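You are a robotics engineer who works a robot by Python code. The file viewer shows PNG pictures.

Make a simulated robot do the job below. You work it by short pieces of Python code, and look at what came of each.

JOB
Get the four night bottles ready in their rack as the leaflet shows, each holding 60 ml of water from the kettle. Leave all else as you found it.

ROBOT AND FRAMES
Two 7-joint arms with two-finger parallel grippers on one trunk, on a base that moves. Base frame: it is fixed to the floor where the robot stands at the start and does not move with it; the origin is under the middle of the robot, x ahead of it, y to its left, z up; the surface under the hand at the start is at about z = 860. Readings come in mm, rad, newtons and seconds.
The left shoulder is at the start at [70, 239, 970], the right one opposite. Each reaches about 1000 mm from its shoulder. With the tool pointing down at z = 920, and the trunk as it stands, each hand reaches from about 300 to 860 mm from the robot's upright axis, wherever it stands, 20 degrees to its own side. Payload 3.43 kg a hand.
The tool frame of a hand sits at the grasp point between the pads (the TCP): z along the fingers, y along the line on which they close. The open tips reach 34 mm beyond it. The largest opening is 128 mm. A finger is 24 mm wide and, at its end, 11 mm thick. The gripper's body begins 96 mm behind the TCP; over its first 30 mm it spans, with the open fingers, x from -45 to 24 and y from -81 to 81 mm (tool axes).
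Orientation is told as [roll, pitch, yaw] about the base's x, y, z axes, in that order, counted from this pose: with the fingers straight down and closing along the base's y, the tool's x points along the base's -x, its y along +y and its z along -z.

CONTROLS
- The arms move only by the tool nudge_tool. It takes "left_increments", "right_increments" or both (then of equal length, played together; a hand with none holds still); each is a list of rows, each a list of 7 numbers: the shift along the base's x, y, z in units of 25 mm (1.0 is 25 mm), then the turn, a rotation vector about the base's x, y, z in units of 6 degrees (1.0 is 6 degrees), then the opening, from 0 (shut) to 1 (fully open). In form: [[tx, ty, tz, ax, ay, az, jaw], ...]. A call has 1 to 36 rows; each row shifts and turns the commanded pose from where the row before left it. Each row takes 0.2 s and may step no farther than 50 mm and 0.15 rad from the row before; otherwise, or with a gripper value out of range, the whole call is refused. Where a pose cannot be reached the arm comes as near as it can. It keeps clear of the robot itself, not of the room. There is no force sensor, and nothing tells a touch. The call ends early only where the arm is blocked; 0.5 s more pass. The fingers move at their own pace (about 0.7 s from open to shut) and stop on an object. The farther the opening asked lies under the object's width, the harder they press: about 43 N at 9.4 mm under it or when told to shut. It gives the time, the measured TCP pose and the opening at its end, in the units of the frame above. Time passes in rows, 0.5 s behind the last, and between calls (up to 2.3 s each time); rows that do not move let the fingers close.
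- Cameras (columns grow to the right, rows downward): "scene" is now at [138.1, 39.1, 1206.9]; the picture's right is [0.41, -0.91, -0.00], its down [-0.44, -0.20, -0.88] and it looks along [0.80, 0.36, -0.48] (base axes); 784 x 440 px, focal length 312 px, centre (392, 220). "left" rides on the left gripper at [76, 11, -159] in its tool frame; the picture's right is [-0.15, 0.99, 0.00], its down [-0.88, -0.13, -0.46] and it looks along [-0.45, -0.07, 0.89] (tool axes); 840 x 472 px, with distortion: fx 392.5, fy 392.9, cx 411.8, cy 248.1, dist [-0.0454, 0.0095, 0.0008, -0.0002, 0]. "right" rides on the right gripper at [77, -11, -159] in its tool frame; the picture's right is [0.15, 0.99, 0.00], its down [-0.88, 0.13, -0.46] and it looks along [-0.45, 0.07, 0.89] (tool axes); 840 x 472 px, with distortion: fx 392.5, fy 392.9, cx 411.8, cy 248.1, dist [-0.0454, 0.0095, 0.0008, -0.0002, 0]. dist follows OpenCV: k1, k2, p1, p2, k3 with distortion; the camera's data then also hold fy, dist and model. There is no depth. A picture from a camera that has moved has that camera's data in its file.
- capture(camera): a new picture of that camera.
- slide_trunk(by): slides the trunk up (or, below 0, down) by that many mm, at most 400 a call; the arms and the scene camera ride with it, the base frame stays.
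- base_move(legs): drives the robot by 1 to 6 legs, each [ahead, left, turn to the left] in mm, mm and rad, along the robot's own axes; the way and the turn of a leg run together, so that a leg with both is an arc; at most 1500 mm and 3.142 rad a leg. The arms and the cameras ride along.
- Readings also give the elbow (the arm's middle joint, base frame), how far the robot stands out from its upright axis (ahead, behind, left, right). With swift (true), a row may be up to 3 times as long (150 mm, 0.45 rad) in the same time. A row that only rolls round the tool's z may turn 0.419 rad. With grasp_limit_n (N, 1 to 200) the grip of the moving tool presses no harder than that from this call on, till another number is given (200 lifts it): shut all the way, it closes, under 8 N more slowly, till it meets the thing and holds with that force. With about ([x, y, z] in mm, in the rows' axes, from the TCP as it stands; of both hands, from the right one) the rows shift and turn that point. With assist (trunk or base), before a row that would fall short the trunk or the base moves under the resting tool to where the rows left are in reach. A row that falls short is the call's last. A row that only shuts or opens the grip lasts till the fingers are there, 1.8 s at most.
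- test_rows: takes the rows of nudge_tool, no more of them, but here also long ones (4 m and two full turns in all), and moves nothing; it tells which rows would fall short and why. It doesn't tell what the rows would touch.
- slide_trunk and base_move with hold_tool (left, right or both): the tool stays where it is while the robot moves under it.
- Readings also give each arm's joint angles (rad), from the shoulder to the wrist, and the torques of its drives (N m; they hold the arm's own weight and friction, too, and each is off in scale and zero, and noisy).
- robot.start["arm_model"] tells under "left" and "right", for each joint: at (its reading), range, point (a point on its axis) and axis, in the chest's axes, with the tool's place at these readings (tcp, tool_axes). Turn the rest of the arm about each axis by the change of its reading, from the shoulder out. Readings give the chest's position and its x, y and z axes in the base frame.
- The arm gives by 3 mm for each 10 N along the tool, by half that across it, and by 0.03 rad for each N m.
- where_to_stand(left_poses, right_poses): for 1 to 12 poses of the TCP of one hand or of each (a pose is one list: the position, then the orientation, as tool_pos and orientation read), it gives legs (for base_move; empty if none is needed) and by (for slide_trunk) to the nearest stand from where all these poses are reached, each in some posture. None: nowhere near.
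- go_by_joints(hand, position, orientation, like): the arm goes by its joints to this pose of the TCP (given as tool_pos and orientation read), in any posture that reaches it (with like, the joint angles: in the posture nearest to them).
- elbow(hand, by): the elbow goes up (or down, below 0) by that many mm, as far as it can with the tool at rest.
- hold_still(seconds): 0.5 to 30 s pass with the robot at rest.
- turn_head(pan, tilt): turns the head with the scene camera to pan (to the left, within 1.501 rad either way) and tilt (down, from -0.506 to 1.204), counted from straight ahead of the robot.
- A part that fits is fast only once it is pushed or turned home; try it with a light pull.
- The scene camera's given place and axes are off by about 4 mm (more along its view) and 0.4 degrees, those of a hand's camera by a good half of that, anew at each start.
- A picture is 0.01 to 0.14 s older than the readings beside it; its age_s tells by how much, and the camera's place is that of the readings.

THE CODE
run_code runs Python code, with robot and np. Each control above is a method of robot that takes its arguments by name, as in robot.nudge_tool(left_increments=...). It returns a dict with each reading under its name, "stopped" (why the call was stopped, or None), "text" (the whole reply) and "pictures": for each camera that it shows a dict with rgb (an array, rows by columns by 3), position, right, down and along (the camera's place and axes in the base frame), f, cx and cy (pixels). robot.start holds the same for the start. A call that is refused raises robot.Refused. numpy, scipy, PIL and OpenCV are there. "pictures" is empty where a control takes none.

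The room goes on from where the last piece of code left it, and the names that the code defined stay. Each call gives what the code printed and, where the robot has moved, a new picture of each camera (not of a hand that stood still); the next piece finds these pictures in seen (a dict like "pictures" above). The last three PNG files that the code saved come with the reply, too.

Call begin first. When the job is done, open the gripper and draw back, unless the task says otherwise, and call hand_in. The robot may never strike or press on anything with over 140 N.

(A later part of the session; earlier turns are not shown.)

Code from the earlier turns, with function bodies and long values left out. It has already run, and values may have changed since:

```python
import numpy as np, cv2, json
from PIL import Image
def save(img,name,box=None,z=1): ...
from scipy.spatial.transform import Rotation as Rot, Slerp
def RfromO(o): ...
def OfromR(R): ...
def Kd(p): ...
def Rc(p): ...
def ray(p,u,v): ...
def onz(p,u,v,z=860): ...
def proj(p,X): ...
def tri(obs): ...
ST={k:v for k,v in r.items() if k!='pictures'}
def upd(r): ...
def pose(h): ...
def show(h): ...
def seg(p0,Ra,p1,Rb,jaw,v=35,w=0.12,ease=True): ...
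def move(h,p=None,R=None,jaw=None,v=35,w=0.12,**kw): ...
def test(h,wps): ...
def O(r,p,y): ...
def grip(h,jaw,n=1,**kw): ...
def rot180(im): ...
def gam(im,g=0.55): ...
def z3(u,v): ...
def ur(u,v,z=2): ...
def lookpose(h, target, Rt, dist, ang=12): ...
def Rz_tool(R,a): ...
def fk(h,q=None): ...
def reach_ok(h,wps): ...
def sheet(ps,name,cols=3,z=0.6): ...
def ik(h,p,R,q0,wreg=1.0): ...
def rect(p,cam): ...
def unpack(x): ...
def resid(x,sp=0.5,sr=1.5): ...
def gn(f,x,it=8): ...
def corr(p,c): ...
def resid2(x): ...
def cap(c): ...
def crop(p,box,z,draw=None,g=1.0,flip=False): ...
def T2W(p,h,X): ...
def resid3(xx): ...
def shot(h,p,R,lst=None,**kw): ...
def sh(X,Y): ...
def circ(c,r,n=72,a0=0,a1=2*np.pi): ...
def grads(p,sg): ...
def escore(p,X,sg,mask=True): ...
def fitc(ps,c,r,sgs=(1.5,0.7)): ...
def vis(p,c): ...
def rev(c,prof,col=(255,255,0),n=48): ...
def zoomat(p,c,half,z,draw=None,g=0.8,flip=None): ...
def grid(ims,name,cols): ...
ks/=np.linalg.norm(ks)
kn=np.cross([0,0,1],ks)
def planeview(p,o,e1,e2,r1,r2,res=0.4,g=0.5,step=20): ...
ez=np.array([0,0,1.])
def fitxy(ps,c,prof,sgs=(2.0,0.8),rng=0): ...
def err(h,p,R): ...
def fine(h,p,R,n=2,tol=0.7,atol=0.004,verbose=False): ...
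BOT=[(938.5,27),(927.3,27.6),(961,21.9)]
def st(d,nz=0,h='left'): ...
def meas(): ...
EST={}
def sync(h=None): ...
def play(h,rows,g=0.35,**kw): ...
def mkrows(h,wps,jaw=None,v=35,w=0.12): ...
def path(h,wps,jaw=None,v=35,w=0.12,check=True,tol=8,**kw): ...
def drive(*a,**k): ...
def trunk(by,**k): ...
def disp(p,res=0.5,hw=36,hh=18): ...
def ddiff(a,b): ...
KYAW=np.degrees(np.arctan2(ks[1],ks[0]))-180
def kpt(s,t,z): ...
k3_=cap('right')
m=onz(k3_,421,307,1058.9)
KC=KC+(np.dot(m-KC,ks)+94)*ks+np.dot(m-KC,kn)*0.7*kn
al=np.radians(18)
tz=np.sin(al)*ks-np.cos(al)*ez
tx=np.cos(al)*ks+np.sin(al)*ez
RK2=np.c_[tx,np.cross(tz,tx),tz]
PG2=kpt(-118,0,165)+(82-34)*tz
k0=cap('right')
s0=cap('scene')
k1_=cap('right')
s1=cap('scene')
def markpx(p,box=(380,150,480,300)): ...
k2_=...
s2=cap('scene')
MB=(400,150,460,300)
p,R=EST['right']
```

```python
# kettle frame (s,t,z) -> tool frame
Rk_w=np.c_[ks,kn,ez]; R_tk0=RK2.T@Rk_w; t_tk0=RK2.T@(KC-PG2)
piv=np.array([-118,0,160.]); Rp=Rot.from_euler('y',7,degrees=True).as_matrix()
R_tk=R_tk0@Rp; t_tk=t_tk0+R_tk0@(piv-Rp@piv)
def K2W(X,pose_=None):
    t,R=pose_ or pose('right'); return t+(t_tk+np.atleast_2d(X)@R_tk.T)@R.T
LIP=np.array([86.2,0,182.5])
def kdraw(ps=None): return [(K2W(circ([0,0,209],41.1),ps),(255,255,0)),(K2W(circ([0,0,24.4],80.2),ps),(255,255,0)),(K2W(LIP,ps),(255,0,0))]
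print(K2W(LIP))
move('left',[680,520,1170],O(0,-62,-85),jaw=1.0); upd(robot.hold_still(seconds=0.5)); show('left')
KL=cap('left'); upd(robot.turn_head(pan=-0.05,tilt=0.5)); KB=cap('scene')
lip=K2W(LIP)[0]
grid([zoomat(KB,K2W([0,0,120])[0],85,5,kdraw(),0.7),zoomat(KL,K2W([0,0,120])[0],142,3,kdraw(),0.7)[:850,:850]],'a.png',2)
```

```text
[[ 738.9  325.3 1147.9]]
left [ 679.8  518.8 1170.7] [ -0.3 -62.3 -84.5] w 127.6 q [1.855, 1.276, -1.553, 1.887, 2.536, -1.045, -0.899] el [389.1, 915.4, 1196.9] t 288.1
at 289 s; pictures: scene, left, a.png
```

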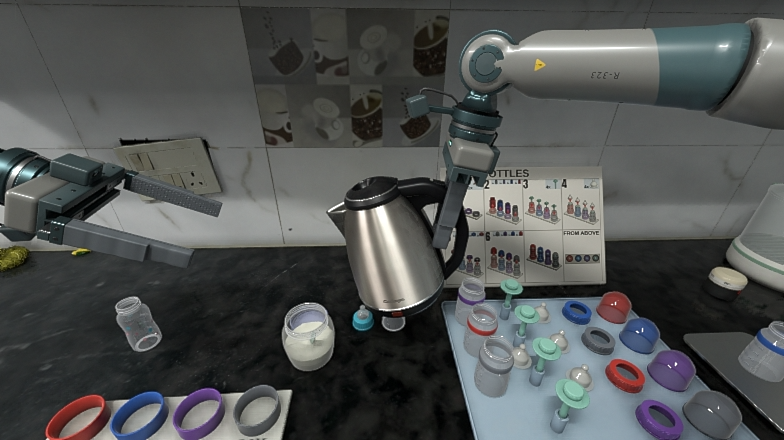

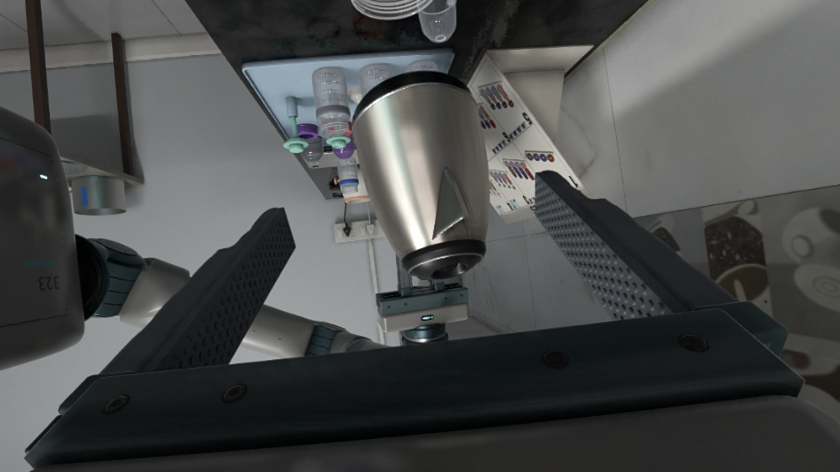

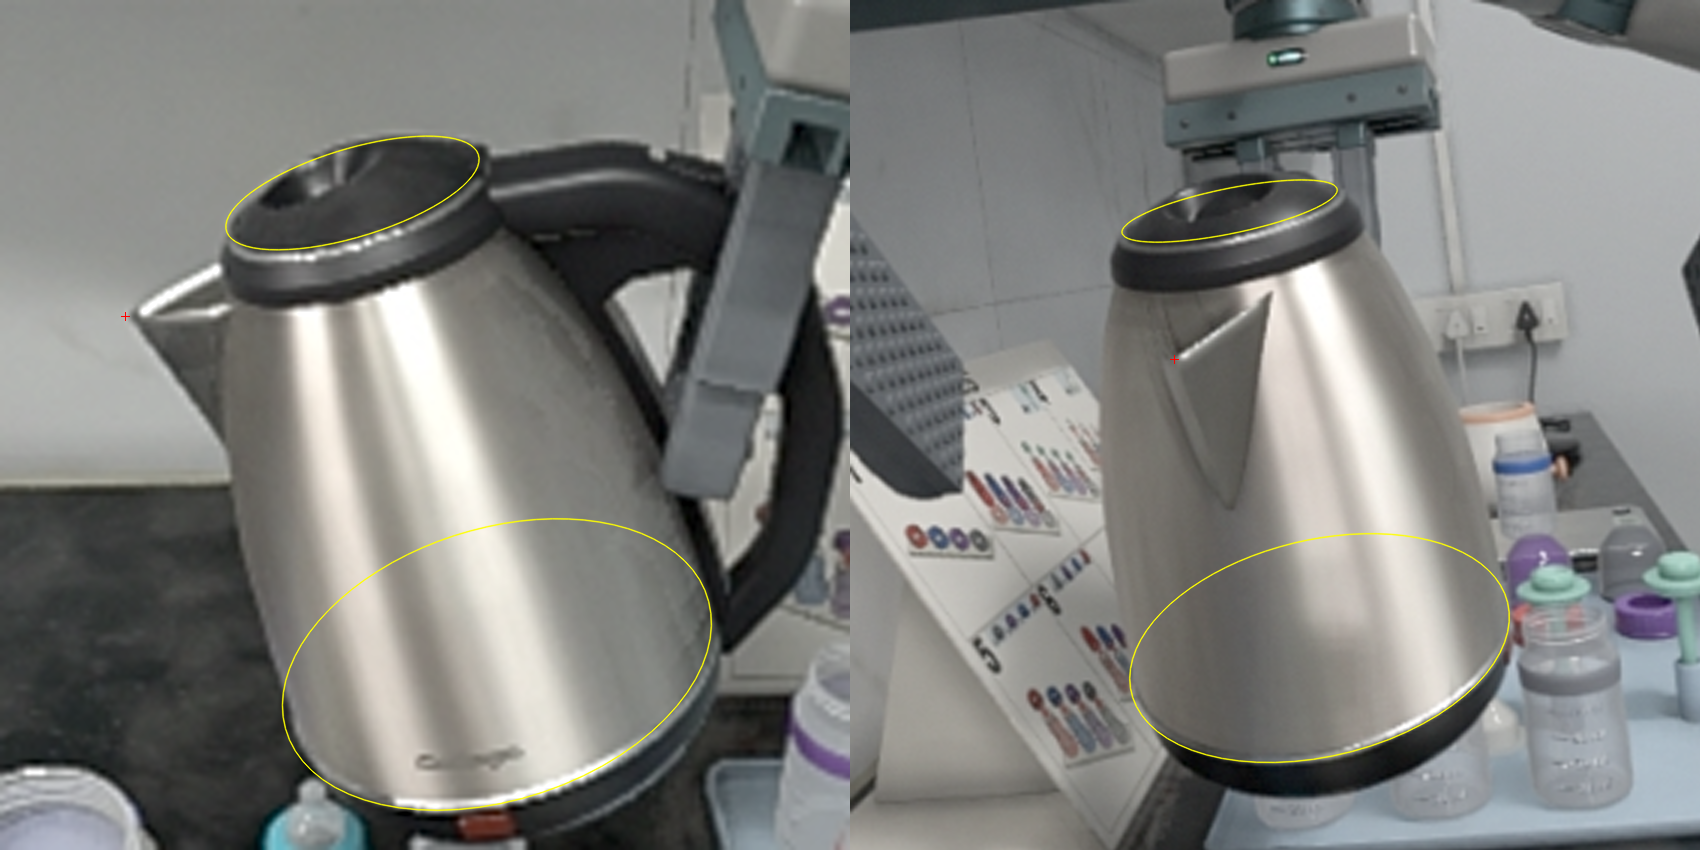

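```python
def unz(p,c,half,z,X,Y,flip=None):
    u,v=proj(p,c)[0]; flip=p['cam']!='scene' if flip is None else flip
    if flip: X,Y=2*half*z-1-X,2*half*z-1-Y
    return (p,round(u)-half+(X+0.5)/z-0.5,round(v)-half+(Y+0.5)/z-0.5)
cc=K2W([0,0,120])[0]
lp,e=tri([unz(KB,cc,85,5,133,316),unz(KL,cc,142,3,328,360)]); print(lp,e,lp-lip)
t_tk=t_tk+pose('right')[1].T@(lp-lip)
KPTS=np.vstack([circ([0,0,z],r,24) for z,r in[(0,72),(12,79),(24,81),(60,80.5),(90,78.5),(120,74),(150,65),(180,52),(200,49),(215,35)]]+[np.array([[-85,0,15],[-115,0,45],[-135,0,100],[86,0,182],[80,0,150],[74,0,122]])])
TPL=k2_['rgb'][205:305,392:466].astype(np.float32).mean(2)
def slip():
    g=cap('right')['rgb'].astype(np.float32).mean(2); g=np.minimum(g,np.percentile(g[222:242,412:448],90)*1.1)
    T=np.zeros((27,44),np.float32); T[6:21,6:38]=1
    c=cv2.matchTemplate(g[170:300,395:465],T,cv2.TM_CCOEFF_NORMED); _,mx,_,(a,b)=cv2.minMaxLoc(c)
    db=0.5*(c[b-1,a]-c[b+1,a])/(c[b-1,a]-2*mx+c[b+1,a]) if 0<b<c.shape[0]-1 else 0
    return (395+a+21.5,round(170+b+db+13,1),round(mx,2))
print(slip())
move('left',[600,640,1140],O(0,-15,-10))
RP0=O(0,0,-4.3)
print('low',K2W(KPTS,(np.array([760,100,1160.]),RP0)).min(0))
path('right',[([700,135,1160],O(0,3,KYAW),10),([760,100,1160],RP0,10)],w=0.07); show('right'); print(slip())
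```

```text
[ 738.2  323.  1147.1] [0.3, 0.3] [-0.5 -2.5 -0.4]
(429.5, np.float32(230.9), 0.88)
low [570.5  22.6 978. ]
right [ 761.3   98.9 1159.4] [ 0.4  0.1 -4.2] w 27.8 q [2.011, 0.449, -1.628, 1.382, -1.203, 1.765, -2.183] el [524.2, -135.3, 1319.6] t 300.4
(429.5, np.float32(230.9), 0.89)
at 300 s; pictures: scene, right, left
```

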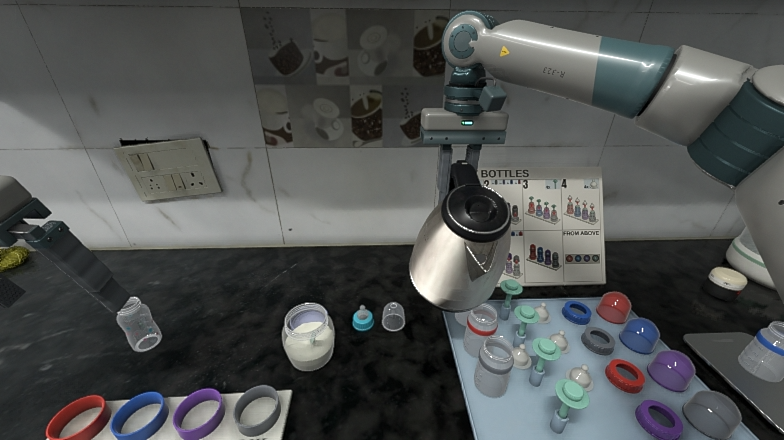

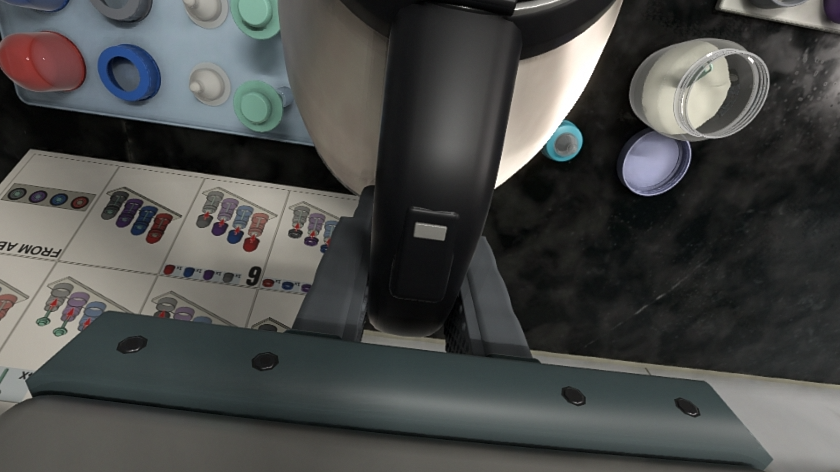

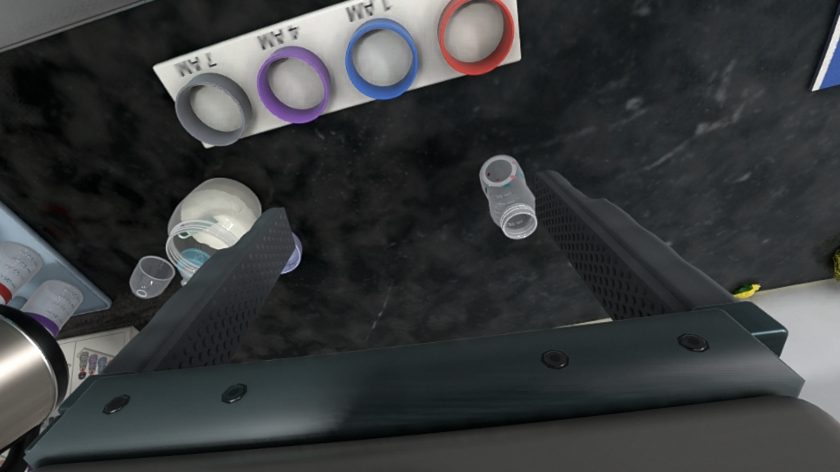

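```python
path('right',[([745,100,1172],RP0,8),([690,100,1195],RP0,12)]); print(K2W(KPTS).min(0))
drive(30,-230); print(slip()); show('right'); show('left')
upd(robot.turn_head(pan=-0.45,tilt=0.75))
def pourpose(th,lipw,yaw=-4.3):
    # th: kettle tilt in deg; returns the tool pose that puts the lip at lipw
    Rk=Rot.from_euler('z',180+yaw,degrees=True).as_matrix()@Rot.from_euler('y',th,degrees=True).as_matrix()
    R=Rk@R_tk.T; return np.array(lipw,float)-R@(t_tk+R_tk@LIP),R
for th in(25,35,45,55,65,75):
    ps=pourpose(th,[556,-436,995]); W=K2W(KPTS,ps); d=np.hypot(W[:,0]-550,W[:,1]+436)
    print(th,ps[0],np.degrees(OfromR(ps[1])),'low',W[W[:,2].argmin()],'max x',W[:,0].max().round(),'nearest below rim',d[W[:,2]<982].min().round(1),'wrist',ps[0]-236*ps[1][:,2])
test('right',[pourpose(35,[600,-445,1150])]+[pourpose(th,[556,-436,z]) for th,z in[(35,1030),(45,1005),(55,995),(65,995),(75,995),(85,995)]])
```

```text
[ 499.1   22.5 1013.5]
base [34.5, -232.5, -0.077] 99]
(429.5, np.float32(231.0), 0.89)
right [ 600.3 -423.7 1195.9] [ 0.   0.2 -4.2] w 27.8 q [2.089, 0.527, -1.59, 1.593, -1.112, 1.796, -2.028] el [403.7, -690.1, 1345.2] t 306.1
left [ 510.9  115.5 1141.6] [ -0.1 -15.1 -10.1] w 127.6 q [2.307, 1.271, -1.721, 2.21, 1.874, -1.707, 0.857] el [270.2, 388.9, 1253.6] t 306.1
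25 [ 745.9 -450.3 1017.6] [ 0.   0.  -4.3] low [ 645.7 -442.7  835.6] max x 796.0 nearest below rim 25.3 wrist [ 745.9 -450.3 1253.6]
35 [ 739.1 -449.8 1050.4] [ -0.  -10.   -4.3] low [ 672.  -444.7  853.6] max x 799.0 nearest below rim 29.7 wrist [ 698.2 -446.7 1282.8]
45 [ 726.7 -448.9 1081.4] [ -0.  -20.   -4.3] low [ 694.7 -446.4  876. ] max x 796.0 nearest below rim 33.4 wrist [ 646.2 -442.8 1303.2]
55 [ 709.1 -447.5 1109.8] [ -0.  -30.   -4.3] low [ 713.2 -447.8  902. ] max x 796.0 nearest below rim 36.2 wrist [ 591.5 -438.7 1314.2]
65 [ 686.9 -445.9 1134.7] [  0.  -40.   -4.3] low [ 713.1 -447.8  929.5] max x 788.0 nearest below rim 66.0 wrist [ 535.7 -434.5 1315.5]
75 [ 660.8 -443.9 1155.4] [ -0.  -50.   -4.3] low [ 722.1 -448.5  957.8] max x 773.0 nearest below rim 97.3 wrist [ 480.5 -430.3 1307.1]
every row is in reach
at 307 s; pictures: scene, right, left
```

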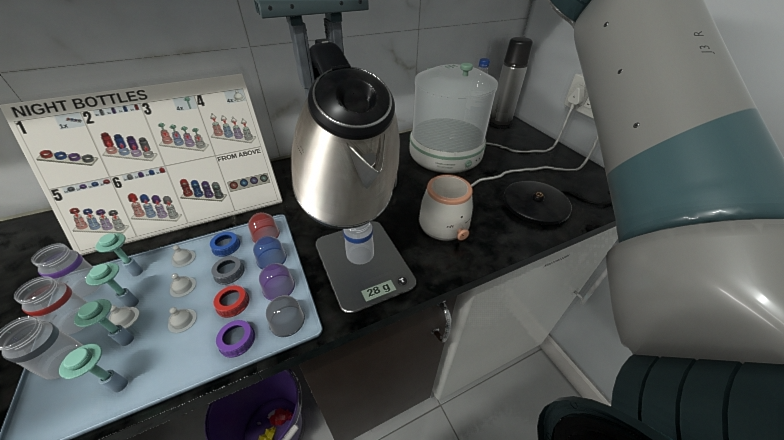

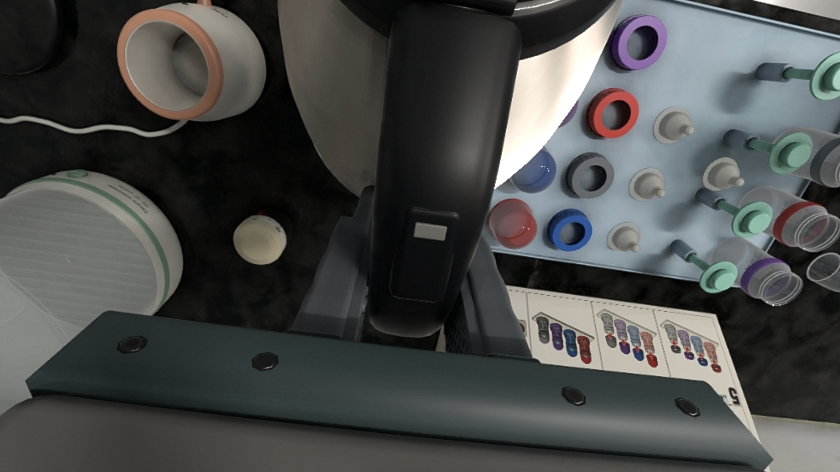

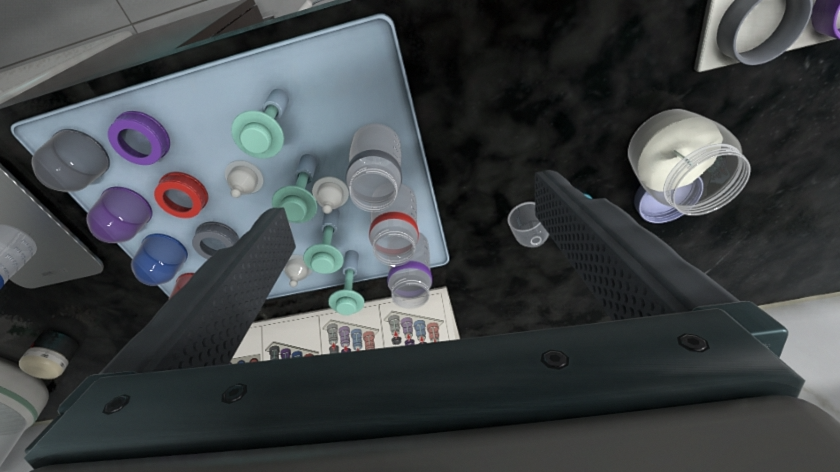

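```python
zs=np.arange(0,201,8.); rs=np.interp(zs,[0,12,24,60,90,120,150,180,200],[72,79,81,80.5,78.5,74,65,52,49])
sp=[np.array([74,0,122])+f*(np.array([86.5,0,182.5])-[74,0,122]) for f in np.linspace(0,1,20)]
sp+=[p_*(1-g_)+g_*np.array([np.interp(p_[2],[122,182.5],[74,48]),s_*np.interp(p_[2],[122,182.5],[0,20]),p_[2]]) for p_ in sp[::2] for g_ in(.2,.4,.7) for s_ in(-1,1)]
KPTS=np.vstack([circ([0,0,z],r,36) for z,r in zip(zs,rs)]+[np.array(sp),[[-85,0,15],[-115,0,45],[-135,0,100]]])
BXY=np.array([550.5,-436.7])
def cyl(W,c,r,top): 
    d=np.hypot(W[:,0]-c[0],W[:,1]-c[1])-r; h=W[:,2]-top; return np.where((d<0)&(h<0),np.maximum(d,h),np.hypot(np.maximum(d,0),np.maximum(h,0))).min()
def kclear(ps):
    W=K2W(KPTS,ps); d=np.maximum(W[:,0]-640,0); h=np.maximum(W[:,2]-880,0)
    return dict(bottle=min(cyl(W,BXY,23,977),cyl(W,BXY,28,956)),scale=np.hypot(d,h).min(),counter=W[:,2].min()-860,timer=cyl(W,(746,-599),32,920),cap=min(cyl(W,(720,-283),30,922),cyl(W,(643,-277),30,922)))
def kcheck(wps):
    p,R=EST['right']; best={}
    for p1,R1 in [w[:2] for w in wps]:
        rv=Rot.from_matrix(R1@R.T).as_rotvec()
        for f in np.linspace(0,1,15):
            for k,v in kclear((p+f*(p1-p),Rot.from_rotvec(f*rv).as_matrix()@R)).items(): best[k]=round(min(best.get(k,1e9),v),1)
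        p,R=p1,R1
    print(best); return min(best.values())
def lipz(th): return np.interp(th,[25,36,45,55,65,80],[1040,1016,1004,998,994,990])
def ppose(th): return pourpose(th,[BXY[0]+7,BXY[1]-0.5,lipz(th)])
for th in(36,45,55,65,75): print(th,{k:round(v) for k,v in kclear(ppose(th)).items()})
wps=[(*pourpose(33,[545,-436,1135]),15),(*pourpose(36,[560,-437,1050]),10),(*ppose(36),6)]
if kcheck(wps)>6:
    path('right',wps,w=0.04); show('right'); print(slip(),K2W(LIP))
RL=O(0,-58,-100); qL=lookpose('left',[515,-436,935],RL,350,12); print(qL)
path('left',[([500,-100,1100],O(0,-45,-80)),(qL,RL,20)]); show('left')
```

```text
36 {'bottle': 18, 'scale': 18, 'counter': 17, 'timer': 44, 'cap': 57}
45 {'bottle': 14, 'scale': 35, 'counter': 25, 'timer': 46, 'cap': 61}
55 {'bottle': 13, 'scale': 55, 'counter': 45, 'timer': 54, 'cap': 69}
65 {'bottle': 13, 'scale': 74, 'counter': 69, 'timer': 68, 'cap': 81}
75 {'bottle': 13, 'scale': 93, 'counter': 95, 'timer': 86, 'cap': 96}
{'bottle': np.float64(17.8), 'scale': np.float64(18.2), 'counter': np.float64(16.7), 'timer': np.float64(43.8), 'cap': np.float64(56.8)}
right [ 739.9 -450.2 1074.3] [ -0.1 -10.8  -4.5] w 27.8 q [1.873, 0.49, -1.669, 1.419, -1.47, 1.541, -2.218] el [445.8, -679.8, 1270.5] t 313.2
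(429.5, np.float32(231.2), 0.89) [[ 557.6 -436.  1016.5]]
[ 530.9 -282.6 1034.9]
left [ 531.3 -282.8 1034. ] [ -0.1 -58.3 -99.9] w 127.6 q [1.607, 0.749, -1.595, 2.089, 2.08, -0.623, -0.588] el [474.6, 240.2, 1170.0] t 319.0
at 319 s; pictures: scene, right, left
```

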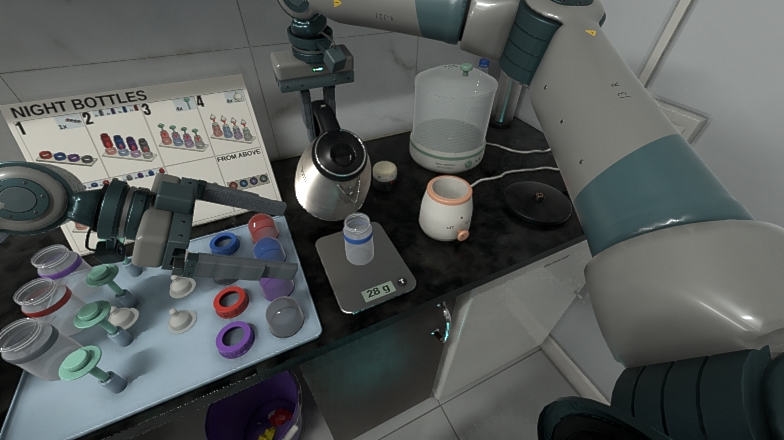

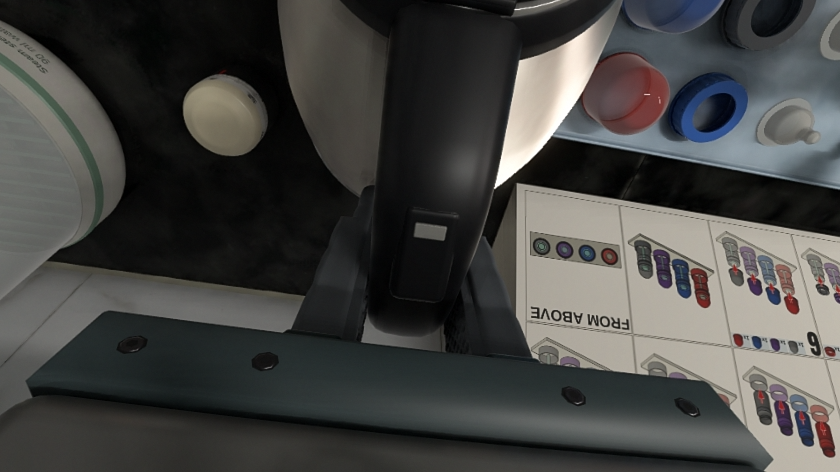

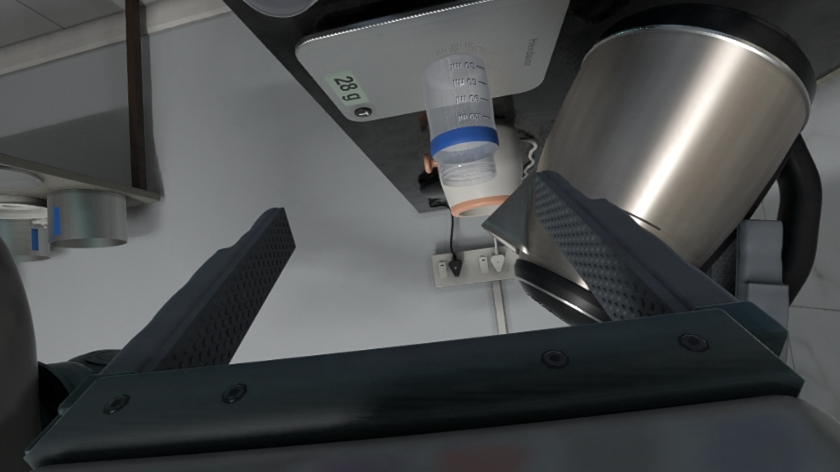

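```python
RL=O(0,-45,-97); qL=lookpose('left',[520,-436,935],RL,325,12); print(qL)
move('left',qL,RL,v=15); upd(robot.hold_still(seconds=0.5))
pL=cap('left'); pS=cap('scene')
BOTS=[(z+15,r) for z,r in BOT]
print(fitxy([pL,pS],BXY,BOTS,rng=4))
dr=[(K2W(LIP),(255,0,0)),(circ([*BXY,976],21.9),(255,255,0)),(np.array([K2W(LIP)[0],[*K2W(LIP)[0][:2],976]]),(0,255,0))]
c=[*BXY,985]
grid([zoomat(pL,c,90,4,dr),zoomat(pS,c,45,8,dr)],'a.png',2)
from PIL import ImageFont,ImageDraw
def lcd(p):
    d=disp(p,0.5,44,26).astype(np.float32); m=((d[...,1]-d[...,2]>6)&(d[...,1]>0.6*np.percentile(d[...,1],90))).astype(np.float32)
    T=np.zeros((60,132),np.float32); T[6:54,6:126]=1
    c=cv2.matchTemplate(cv2.morphologyEx(m,cv2.MORPH_CLOSE,np.ones((9,9))),T,cv2.TM_CCOEFF); _,_,_,(a,b)=cv2.minMaxLoc(c)
    g=d[b+6:b+54,a+6:a+126].mean(2); return np.clip(g/np.percentile(g,75),0,1)
g=lcd(pL)
sheet([np.dstack([(255*x).astype(np.uint8)]*3) for x in(g,lcd(pS))],'b.png',2,5)
```

```text
[ 522.  -329.1 1053.3]
[ 549.2 -435.6]
at 321 s; pictures: scene, left, a.png, b.png
```

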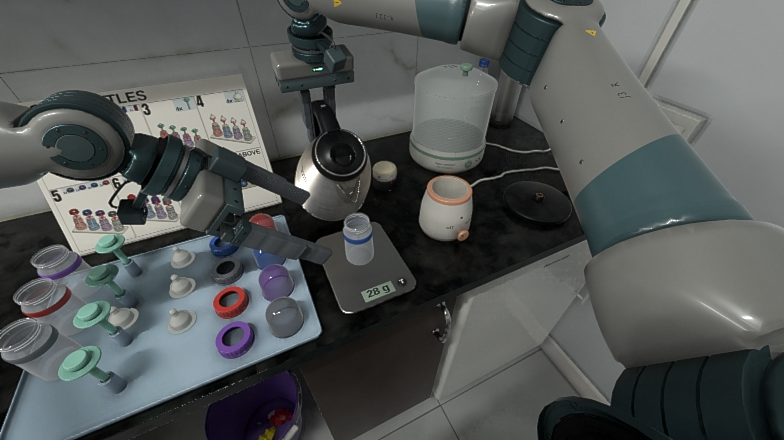

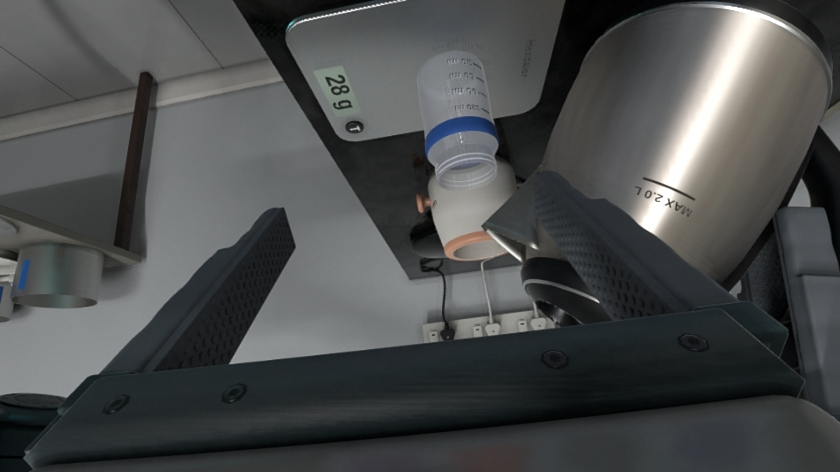

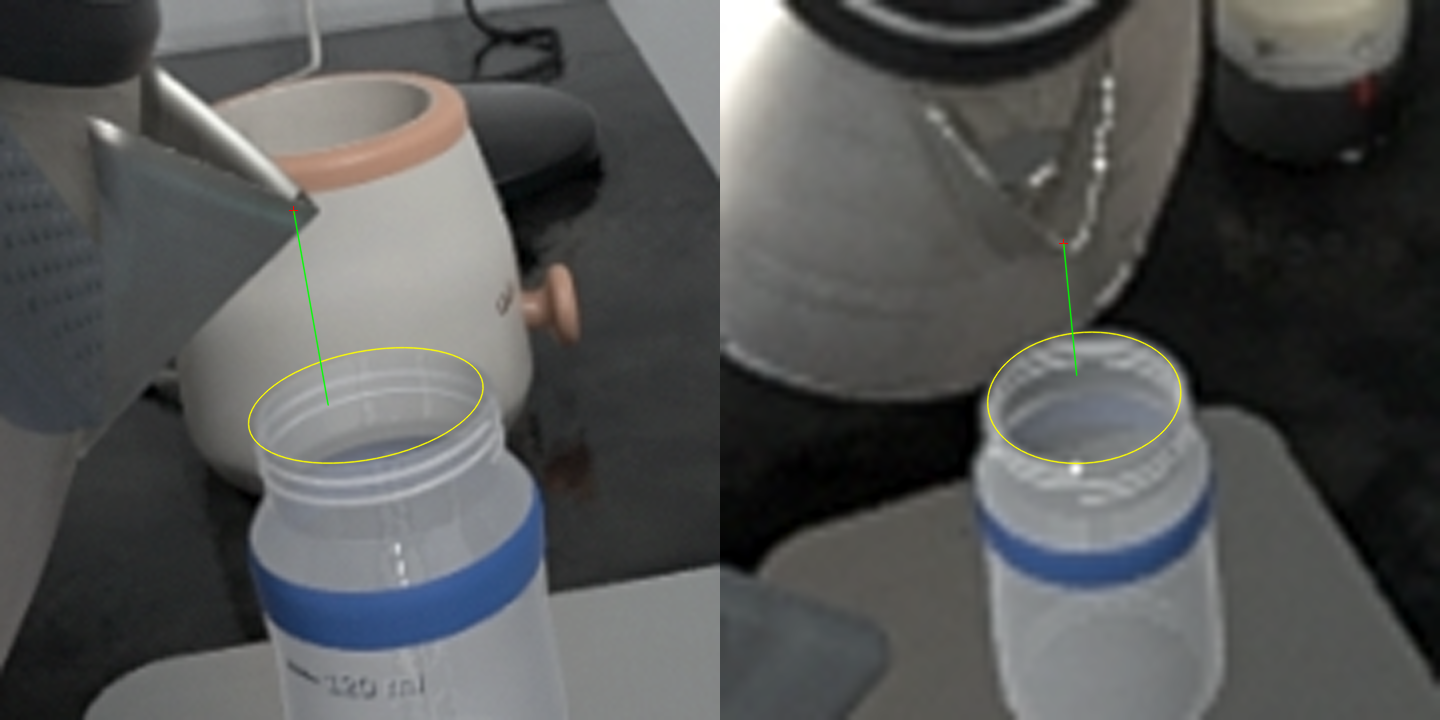

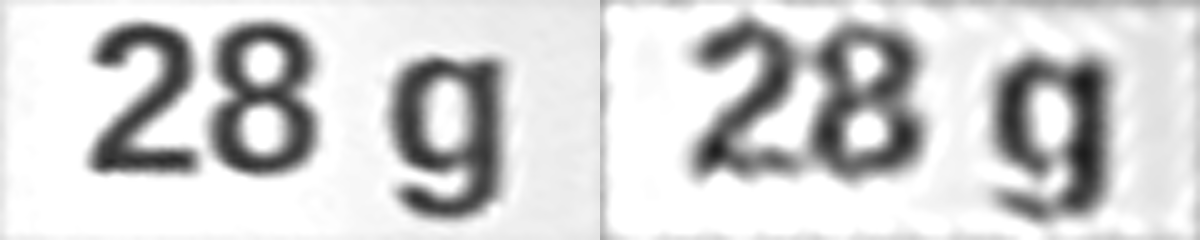

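```python
lp,e=tri([unz(pL,c,90,4,317,211),unz(pS,c,45,8,1070-720,252)]); print(lp,e,lp-K2W(LIP)[0])
t_tk=t_tk+pose('right')[1].T@(lp-K2W(LIP)[0]); BXY=np.array([549.2,-435.6])
qL=qL-30*RL[:,2]+[-15,0,0]; move('left',qL,RL,v=10); upd(robot.hold_still(seconds=0.5))
font=ImageFont.load_default(200)
def synth(ch):
    im=Image.new('L',(260,300),0); ImageDraw.Draw(im).text((50,10),ch,font=font,fill=255,stroke_width=6)
    a=np.array(im); ys,xs=np.nonzero(a>100); a=a[ys.min():ys.max()+1,xs.min():xs.max()+1]
    if ch=='1':
        a=np.zeros((150,110),np.uint8); a[:,45:75]=255; a[127:,5:]=255; cv2.line(a,(55,12),(12,40),255,22)
    w=24 if ch=='4' else 21
    a=cv2.resize(a,(w,30),interpolation=cv2.INTER_AREA); o=np.zeros((36,24),np.float32); o[3:33,(24-w)//2:(24-w)//2+w]=a/255
    return cv2.GaussianBlur(o,(0,0),0.9)
TM={d:[synth(str(d))] for d in range(10)}
def cell(g,k): 
    gg=np.pad(1-g,4); return gg[2:2+44,17+24*k:17+24*k+32].astype(np.float32)
def ocr(g):
    out=[];conf=[]
    for k in(0,1):
        c_=cell(g,k); sc=np.array([max(cv2.matchTemplate(c_,t,cv2.TM_CCOEFF_NORMED).max() for t in TM[d]) for d in range(10)])
        o=np.argsort(-sc); out.append(o[0]); conf.append((round(float(sc[o[0]]),2),round(float(sc[o[0]]-sc[o[1]]),2)))
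    return int(10*out[0]+out[1]),conf
g=lcd(cap('left')); print(ocr(g),ocr(lcd(cap('scene'))))
save((255*np.hstack([np.pad(TM[d][0],4) for d in range(10)]+[cell(g,0),cell(g,1)])).astype(np.uint8),'a.png',None,3)
t0=ST['clock']
for i in range(3): r=robot.capture(camera='left'); print(r.get('clock'),r['pictures']['left']['age_s'])
```

```text
[ 553.8 -437.9 1014.8] [0.5, 0.5] [-3.8  0.2 -0.4]
(28, [(0.93, 0.26), (0.96, 0.1)]) (28, [(0.91, 0.24), (0.92, 0.1)])
None 0.044
None 0.044
None 0.044
at 323 s; pictures: scene, left, a.png
```

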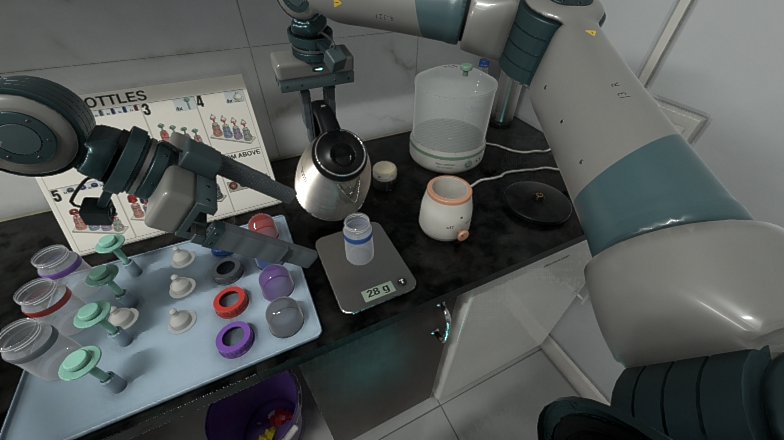

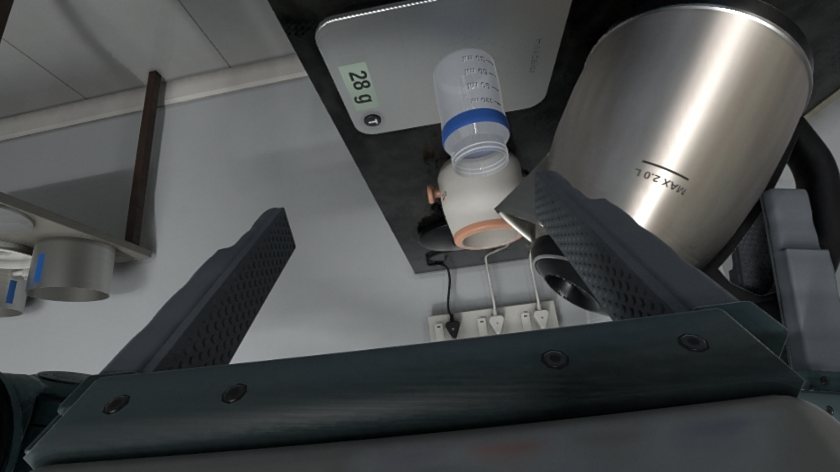

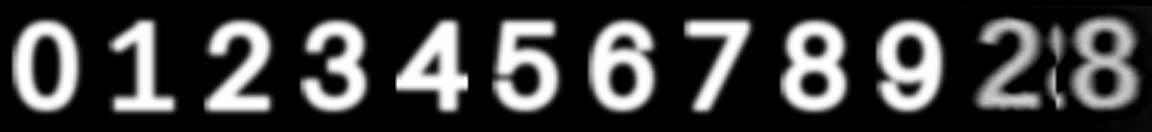

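```python
TH=36.0; LOG=[]
def ktilt():
    R=pose('right')[1]@R_tk; return round(float(np.degrees(np.arccos(R[2,2]))),2)
def tilt(th,nz=0,rate=1.0):
    global TH
    n=max(1,int(np.ceil(abs(th-TH)/rate))); rows=[]; p,R=EST['right']
    for t in np.linspace(TH,th,n+1)[1:]:
        p1,R1=ppose(t); rows.append(list((p1-p)/25)+list(np.degrees(Rot.from_matrix(R1@R.T).as_rotvec())/6)+[0]); p,R=p1,R1
    play('right',rows+[[0]*7]*nz,g=0); TH=th
def weigh():
    p=cap('left'); g=lcd(p); w,cf=ocr(g); LOG.append(dict(t=ST['clock'],th=TH,kt=ktilt(),w=w,cf=cf,g=g,p=p)); return w
def wait(s=0.5): upd(robot.hold_still(seconds=s))
tilt(36,2); print(weigh(),K2W(LIP),ktilt())
while TH<50:
    tilt(TH+0.6,4); w=weigh()
    if w!=28:
        tilt(TH-4,0,2.0); wait(2); weigh(); break
for l in LOG[-6:]: print(l['t'],round(l['th'],1),l['kt'],l['w'],l['cf'])
print(slip(),K2W(LIP))
pS=cap('scene'); dr=[(K2W(LIP),(255,0,0))]
grid([zoomat(LOG[-2]['p'],c,90,4),zoomat(LOG[-1]['p'],c,90,4,dr),zoomat(pS,c,45,8,dr)],'a.png',3)
```

```text
28 [[ 557.1 -437.2 1014.5]] 36.12
345.3 47.4 47.35 28 [(0.93, 0.26), (0.95, 0.09)]
346.4 48.0 47.92 28 [(0.93, 0.27), (0.95, 0.09)]
347.5 48.6 48.61 28 [(0.93, 0.26), (0.94, 0.09)]
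348.7 49.2 49.24 28 [(0.93, 0.26), (0.95, 0.09)]
349.8 49.8 49.81 28 [(0.93, 0.26), (0.94, 0.09)]
350.8 50.4 50.32 28 [(0.93, 0.27), (0.95, 0.09)]
(429.5, np.float32(232.6), 0.88) [[ 557.  -436.6  999. ]]
at 351 s; pictures: scene, right
```

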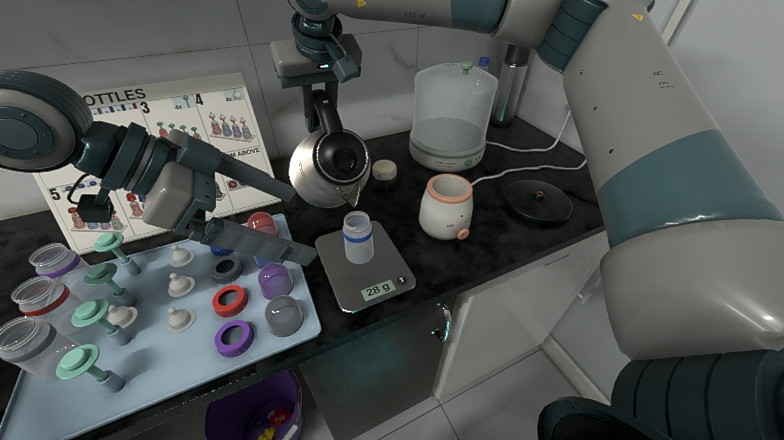

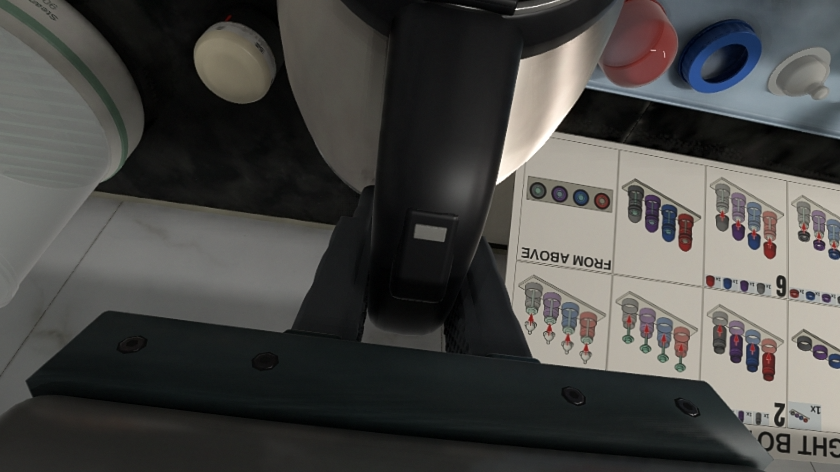

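View /workdir/runs/start0/a.png

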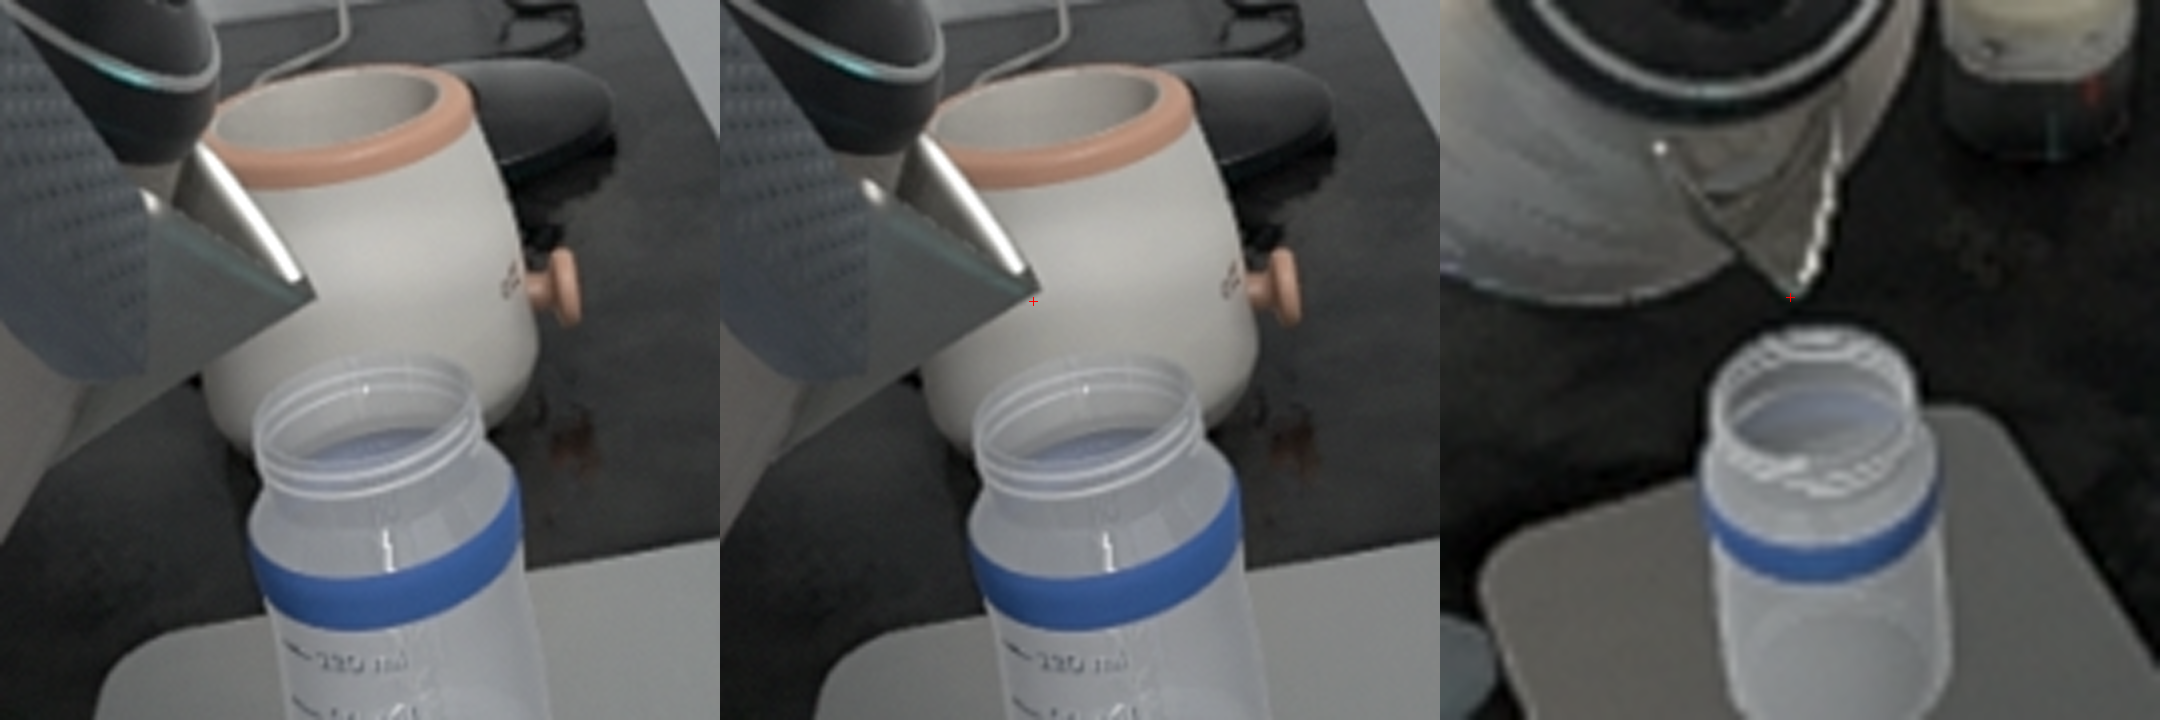

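```python
def ppose(th): return pourpose(th,[BXY[0]+8,BXY[1]+0.5,lipz(th)-2])
LOG=[]
while TH<63:
    tilt(TH+0.6,4); w=weigh(); LOG[-1]['s']=slip()
    if w!=28:
        tilt(TH-4,0,2.0); wait(2); weigh(); break
    if LOG[-1]['s'][1]>237: break
for l in LOG: print(l['t'],round(l['th'],1),l['kt'],l['w'],l['cf'],l.get('s'))
print(slip(),K2W(LIP))
pS=cap('scene'); dr=[(K2W(LIP),(255,0,0))]
grid([zoomat(LOG[-2]['p'],c,100,3),zoomat(LOG[-1]['p'],c,100,3,dr),zoomat(pS,c,50,6,dr)],'a.png',3)
```

```text
351.9 51.0 51.36 28 [(0.93, 0.26), (0.95, 0.09)] (429.5, np.float32(234.2), 0.89)
353.0 51.6 51.81 28 [(0.93, 0.26), (0.94, 0.09)] (429.5, np.float32(235.0), 0.89)
354.1 52.2 52.33 28 [(0.92, 0.26), (0.95, 0.09)] (429.5, np.float32(236.2), 0.89)
355.2 52.8 52.9 28 [(0.92, 0.26), (0.95, 0.09)] (429.5, np.float32(237.2), 0.89)
(429.5, np.float32(237.2), 0.89) [[ 558.  -434.6  997.4]]
at 355 s; pictures: scene, right, a.png
```

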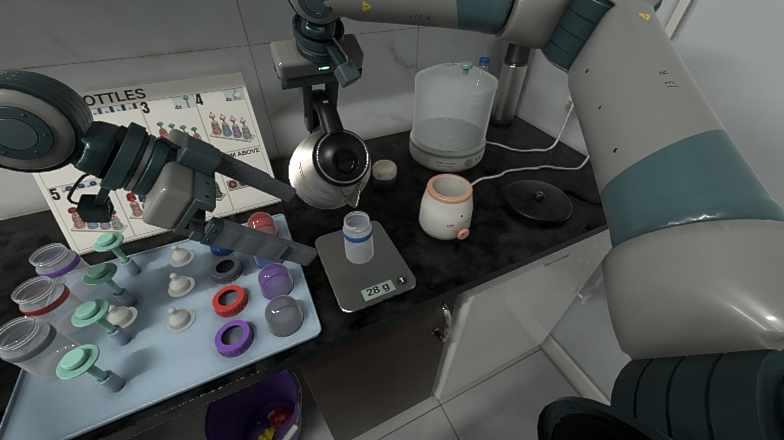

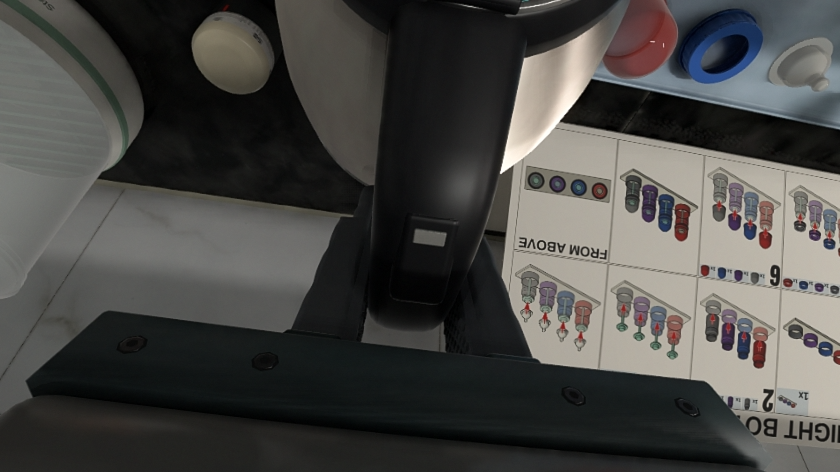

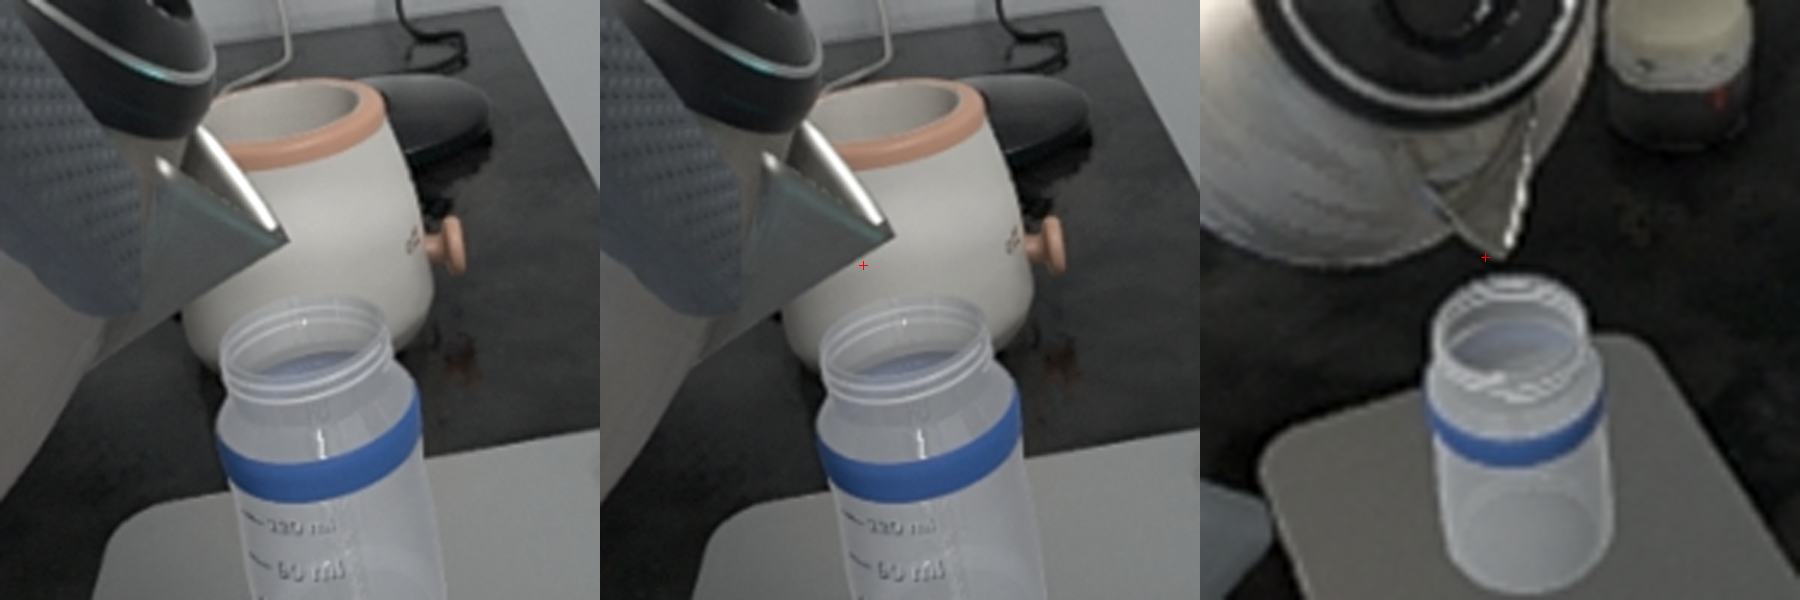

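```python
path('left',[(qL-60*RL[:,2]+[0,0,20],RL,15),([500,-50,1130],O(0,-35,-60)),([520,200,1140],O(0,-15,-10))])
def raise_kettle():
    global TH
    p,R=EST['right']; path('right',[(p+[3,0,25],R,6)],g=0)
    wps=[(*pourpose(36,[562,-437,1055]),6),(*pourpose(33,[545,-436,1135]),12)]
    kcheck(wps); path('right',wps,w=0.03,g=0); TH=None
raise_kettle(); print(slip(),weigh.__name__,ocr(lcd(cap('scene'))))
path('right',[([610,-430,1195],RP0,12)],w=0.04); print(K2W(KPTS).min(0),slip()); show('right')
drive(55,130); print(slip(),K2W([0,0,0])); upd(robot.turn_head(pan=0.15,tilt=0.75))
def kpose(th,origin,az):
    Rk=Rot.from_euler('z',az,degrees=True).as_matrix()@Rot.from_euler('y',th,degrees=True).as_matrix()
    R=Rk@R_tk.T; return np.array(origin,float)-R@t_tk,R
KM=np.array([605,240,860.]); AZ=50
for ps in(kpose(15,KM+[0,0,170],AZ),kpose(0,KM+[0,0,0],AZ)): print(ps[0],np.degrees(OfromR(ps[1])))
test('right',[kpose(20,KM+[0,0,170],110),kpose(15,KM+[0,0,170],AZ),kpose(0,KM,AZ)])
```

```text
{'bottle': np.float64(35.4), 'scale': np.float64(50.7), 'counter': np.float64(55.7), 'timer': np.float64(58.7), 'cap': np.float64(68.9)}
(430.5, np.float32(228.7), 0.89) weigh (28, [(0.91, 0.22), (0.92, 0.1)])
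[ 416.6 -507.5 1013.1] (430.5, np.float32(228.6), 0.89)
right [ 610.3 -431.2 1195.4] [ 0.3 -0.3 -4.5] w 27.8 q [2.101, 0.529, -1.621, 1.562, -1.115, 1.778, -2.068] el [399.9, -692.3, 1347.0] t 370.1
base [54.6, 132.5, -0.086] 2]
(429.5, np.float32(228.5), 0.88) [[ 592.9  -65.2 1043.2]]
[ 563.5  190.4 1172.2] [   0.   10. -130.]
[541.3 163.9 980.6] [  -0.   25. -130.]
every row is in reach
at 375 s; pictures: scene, right, left
```

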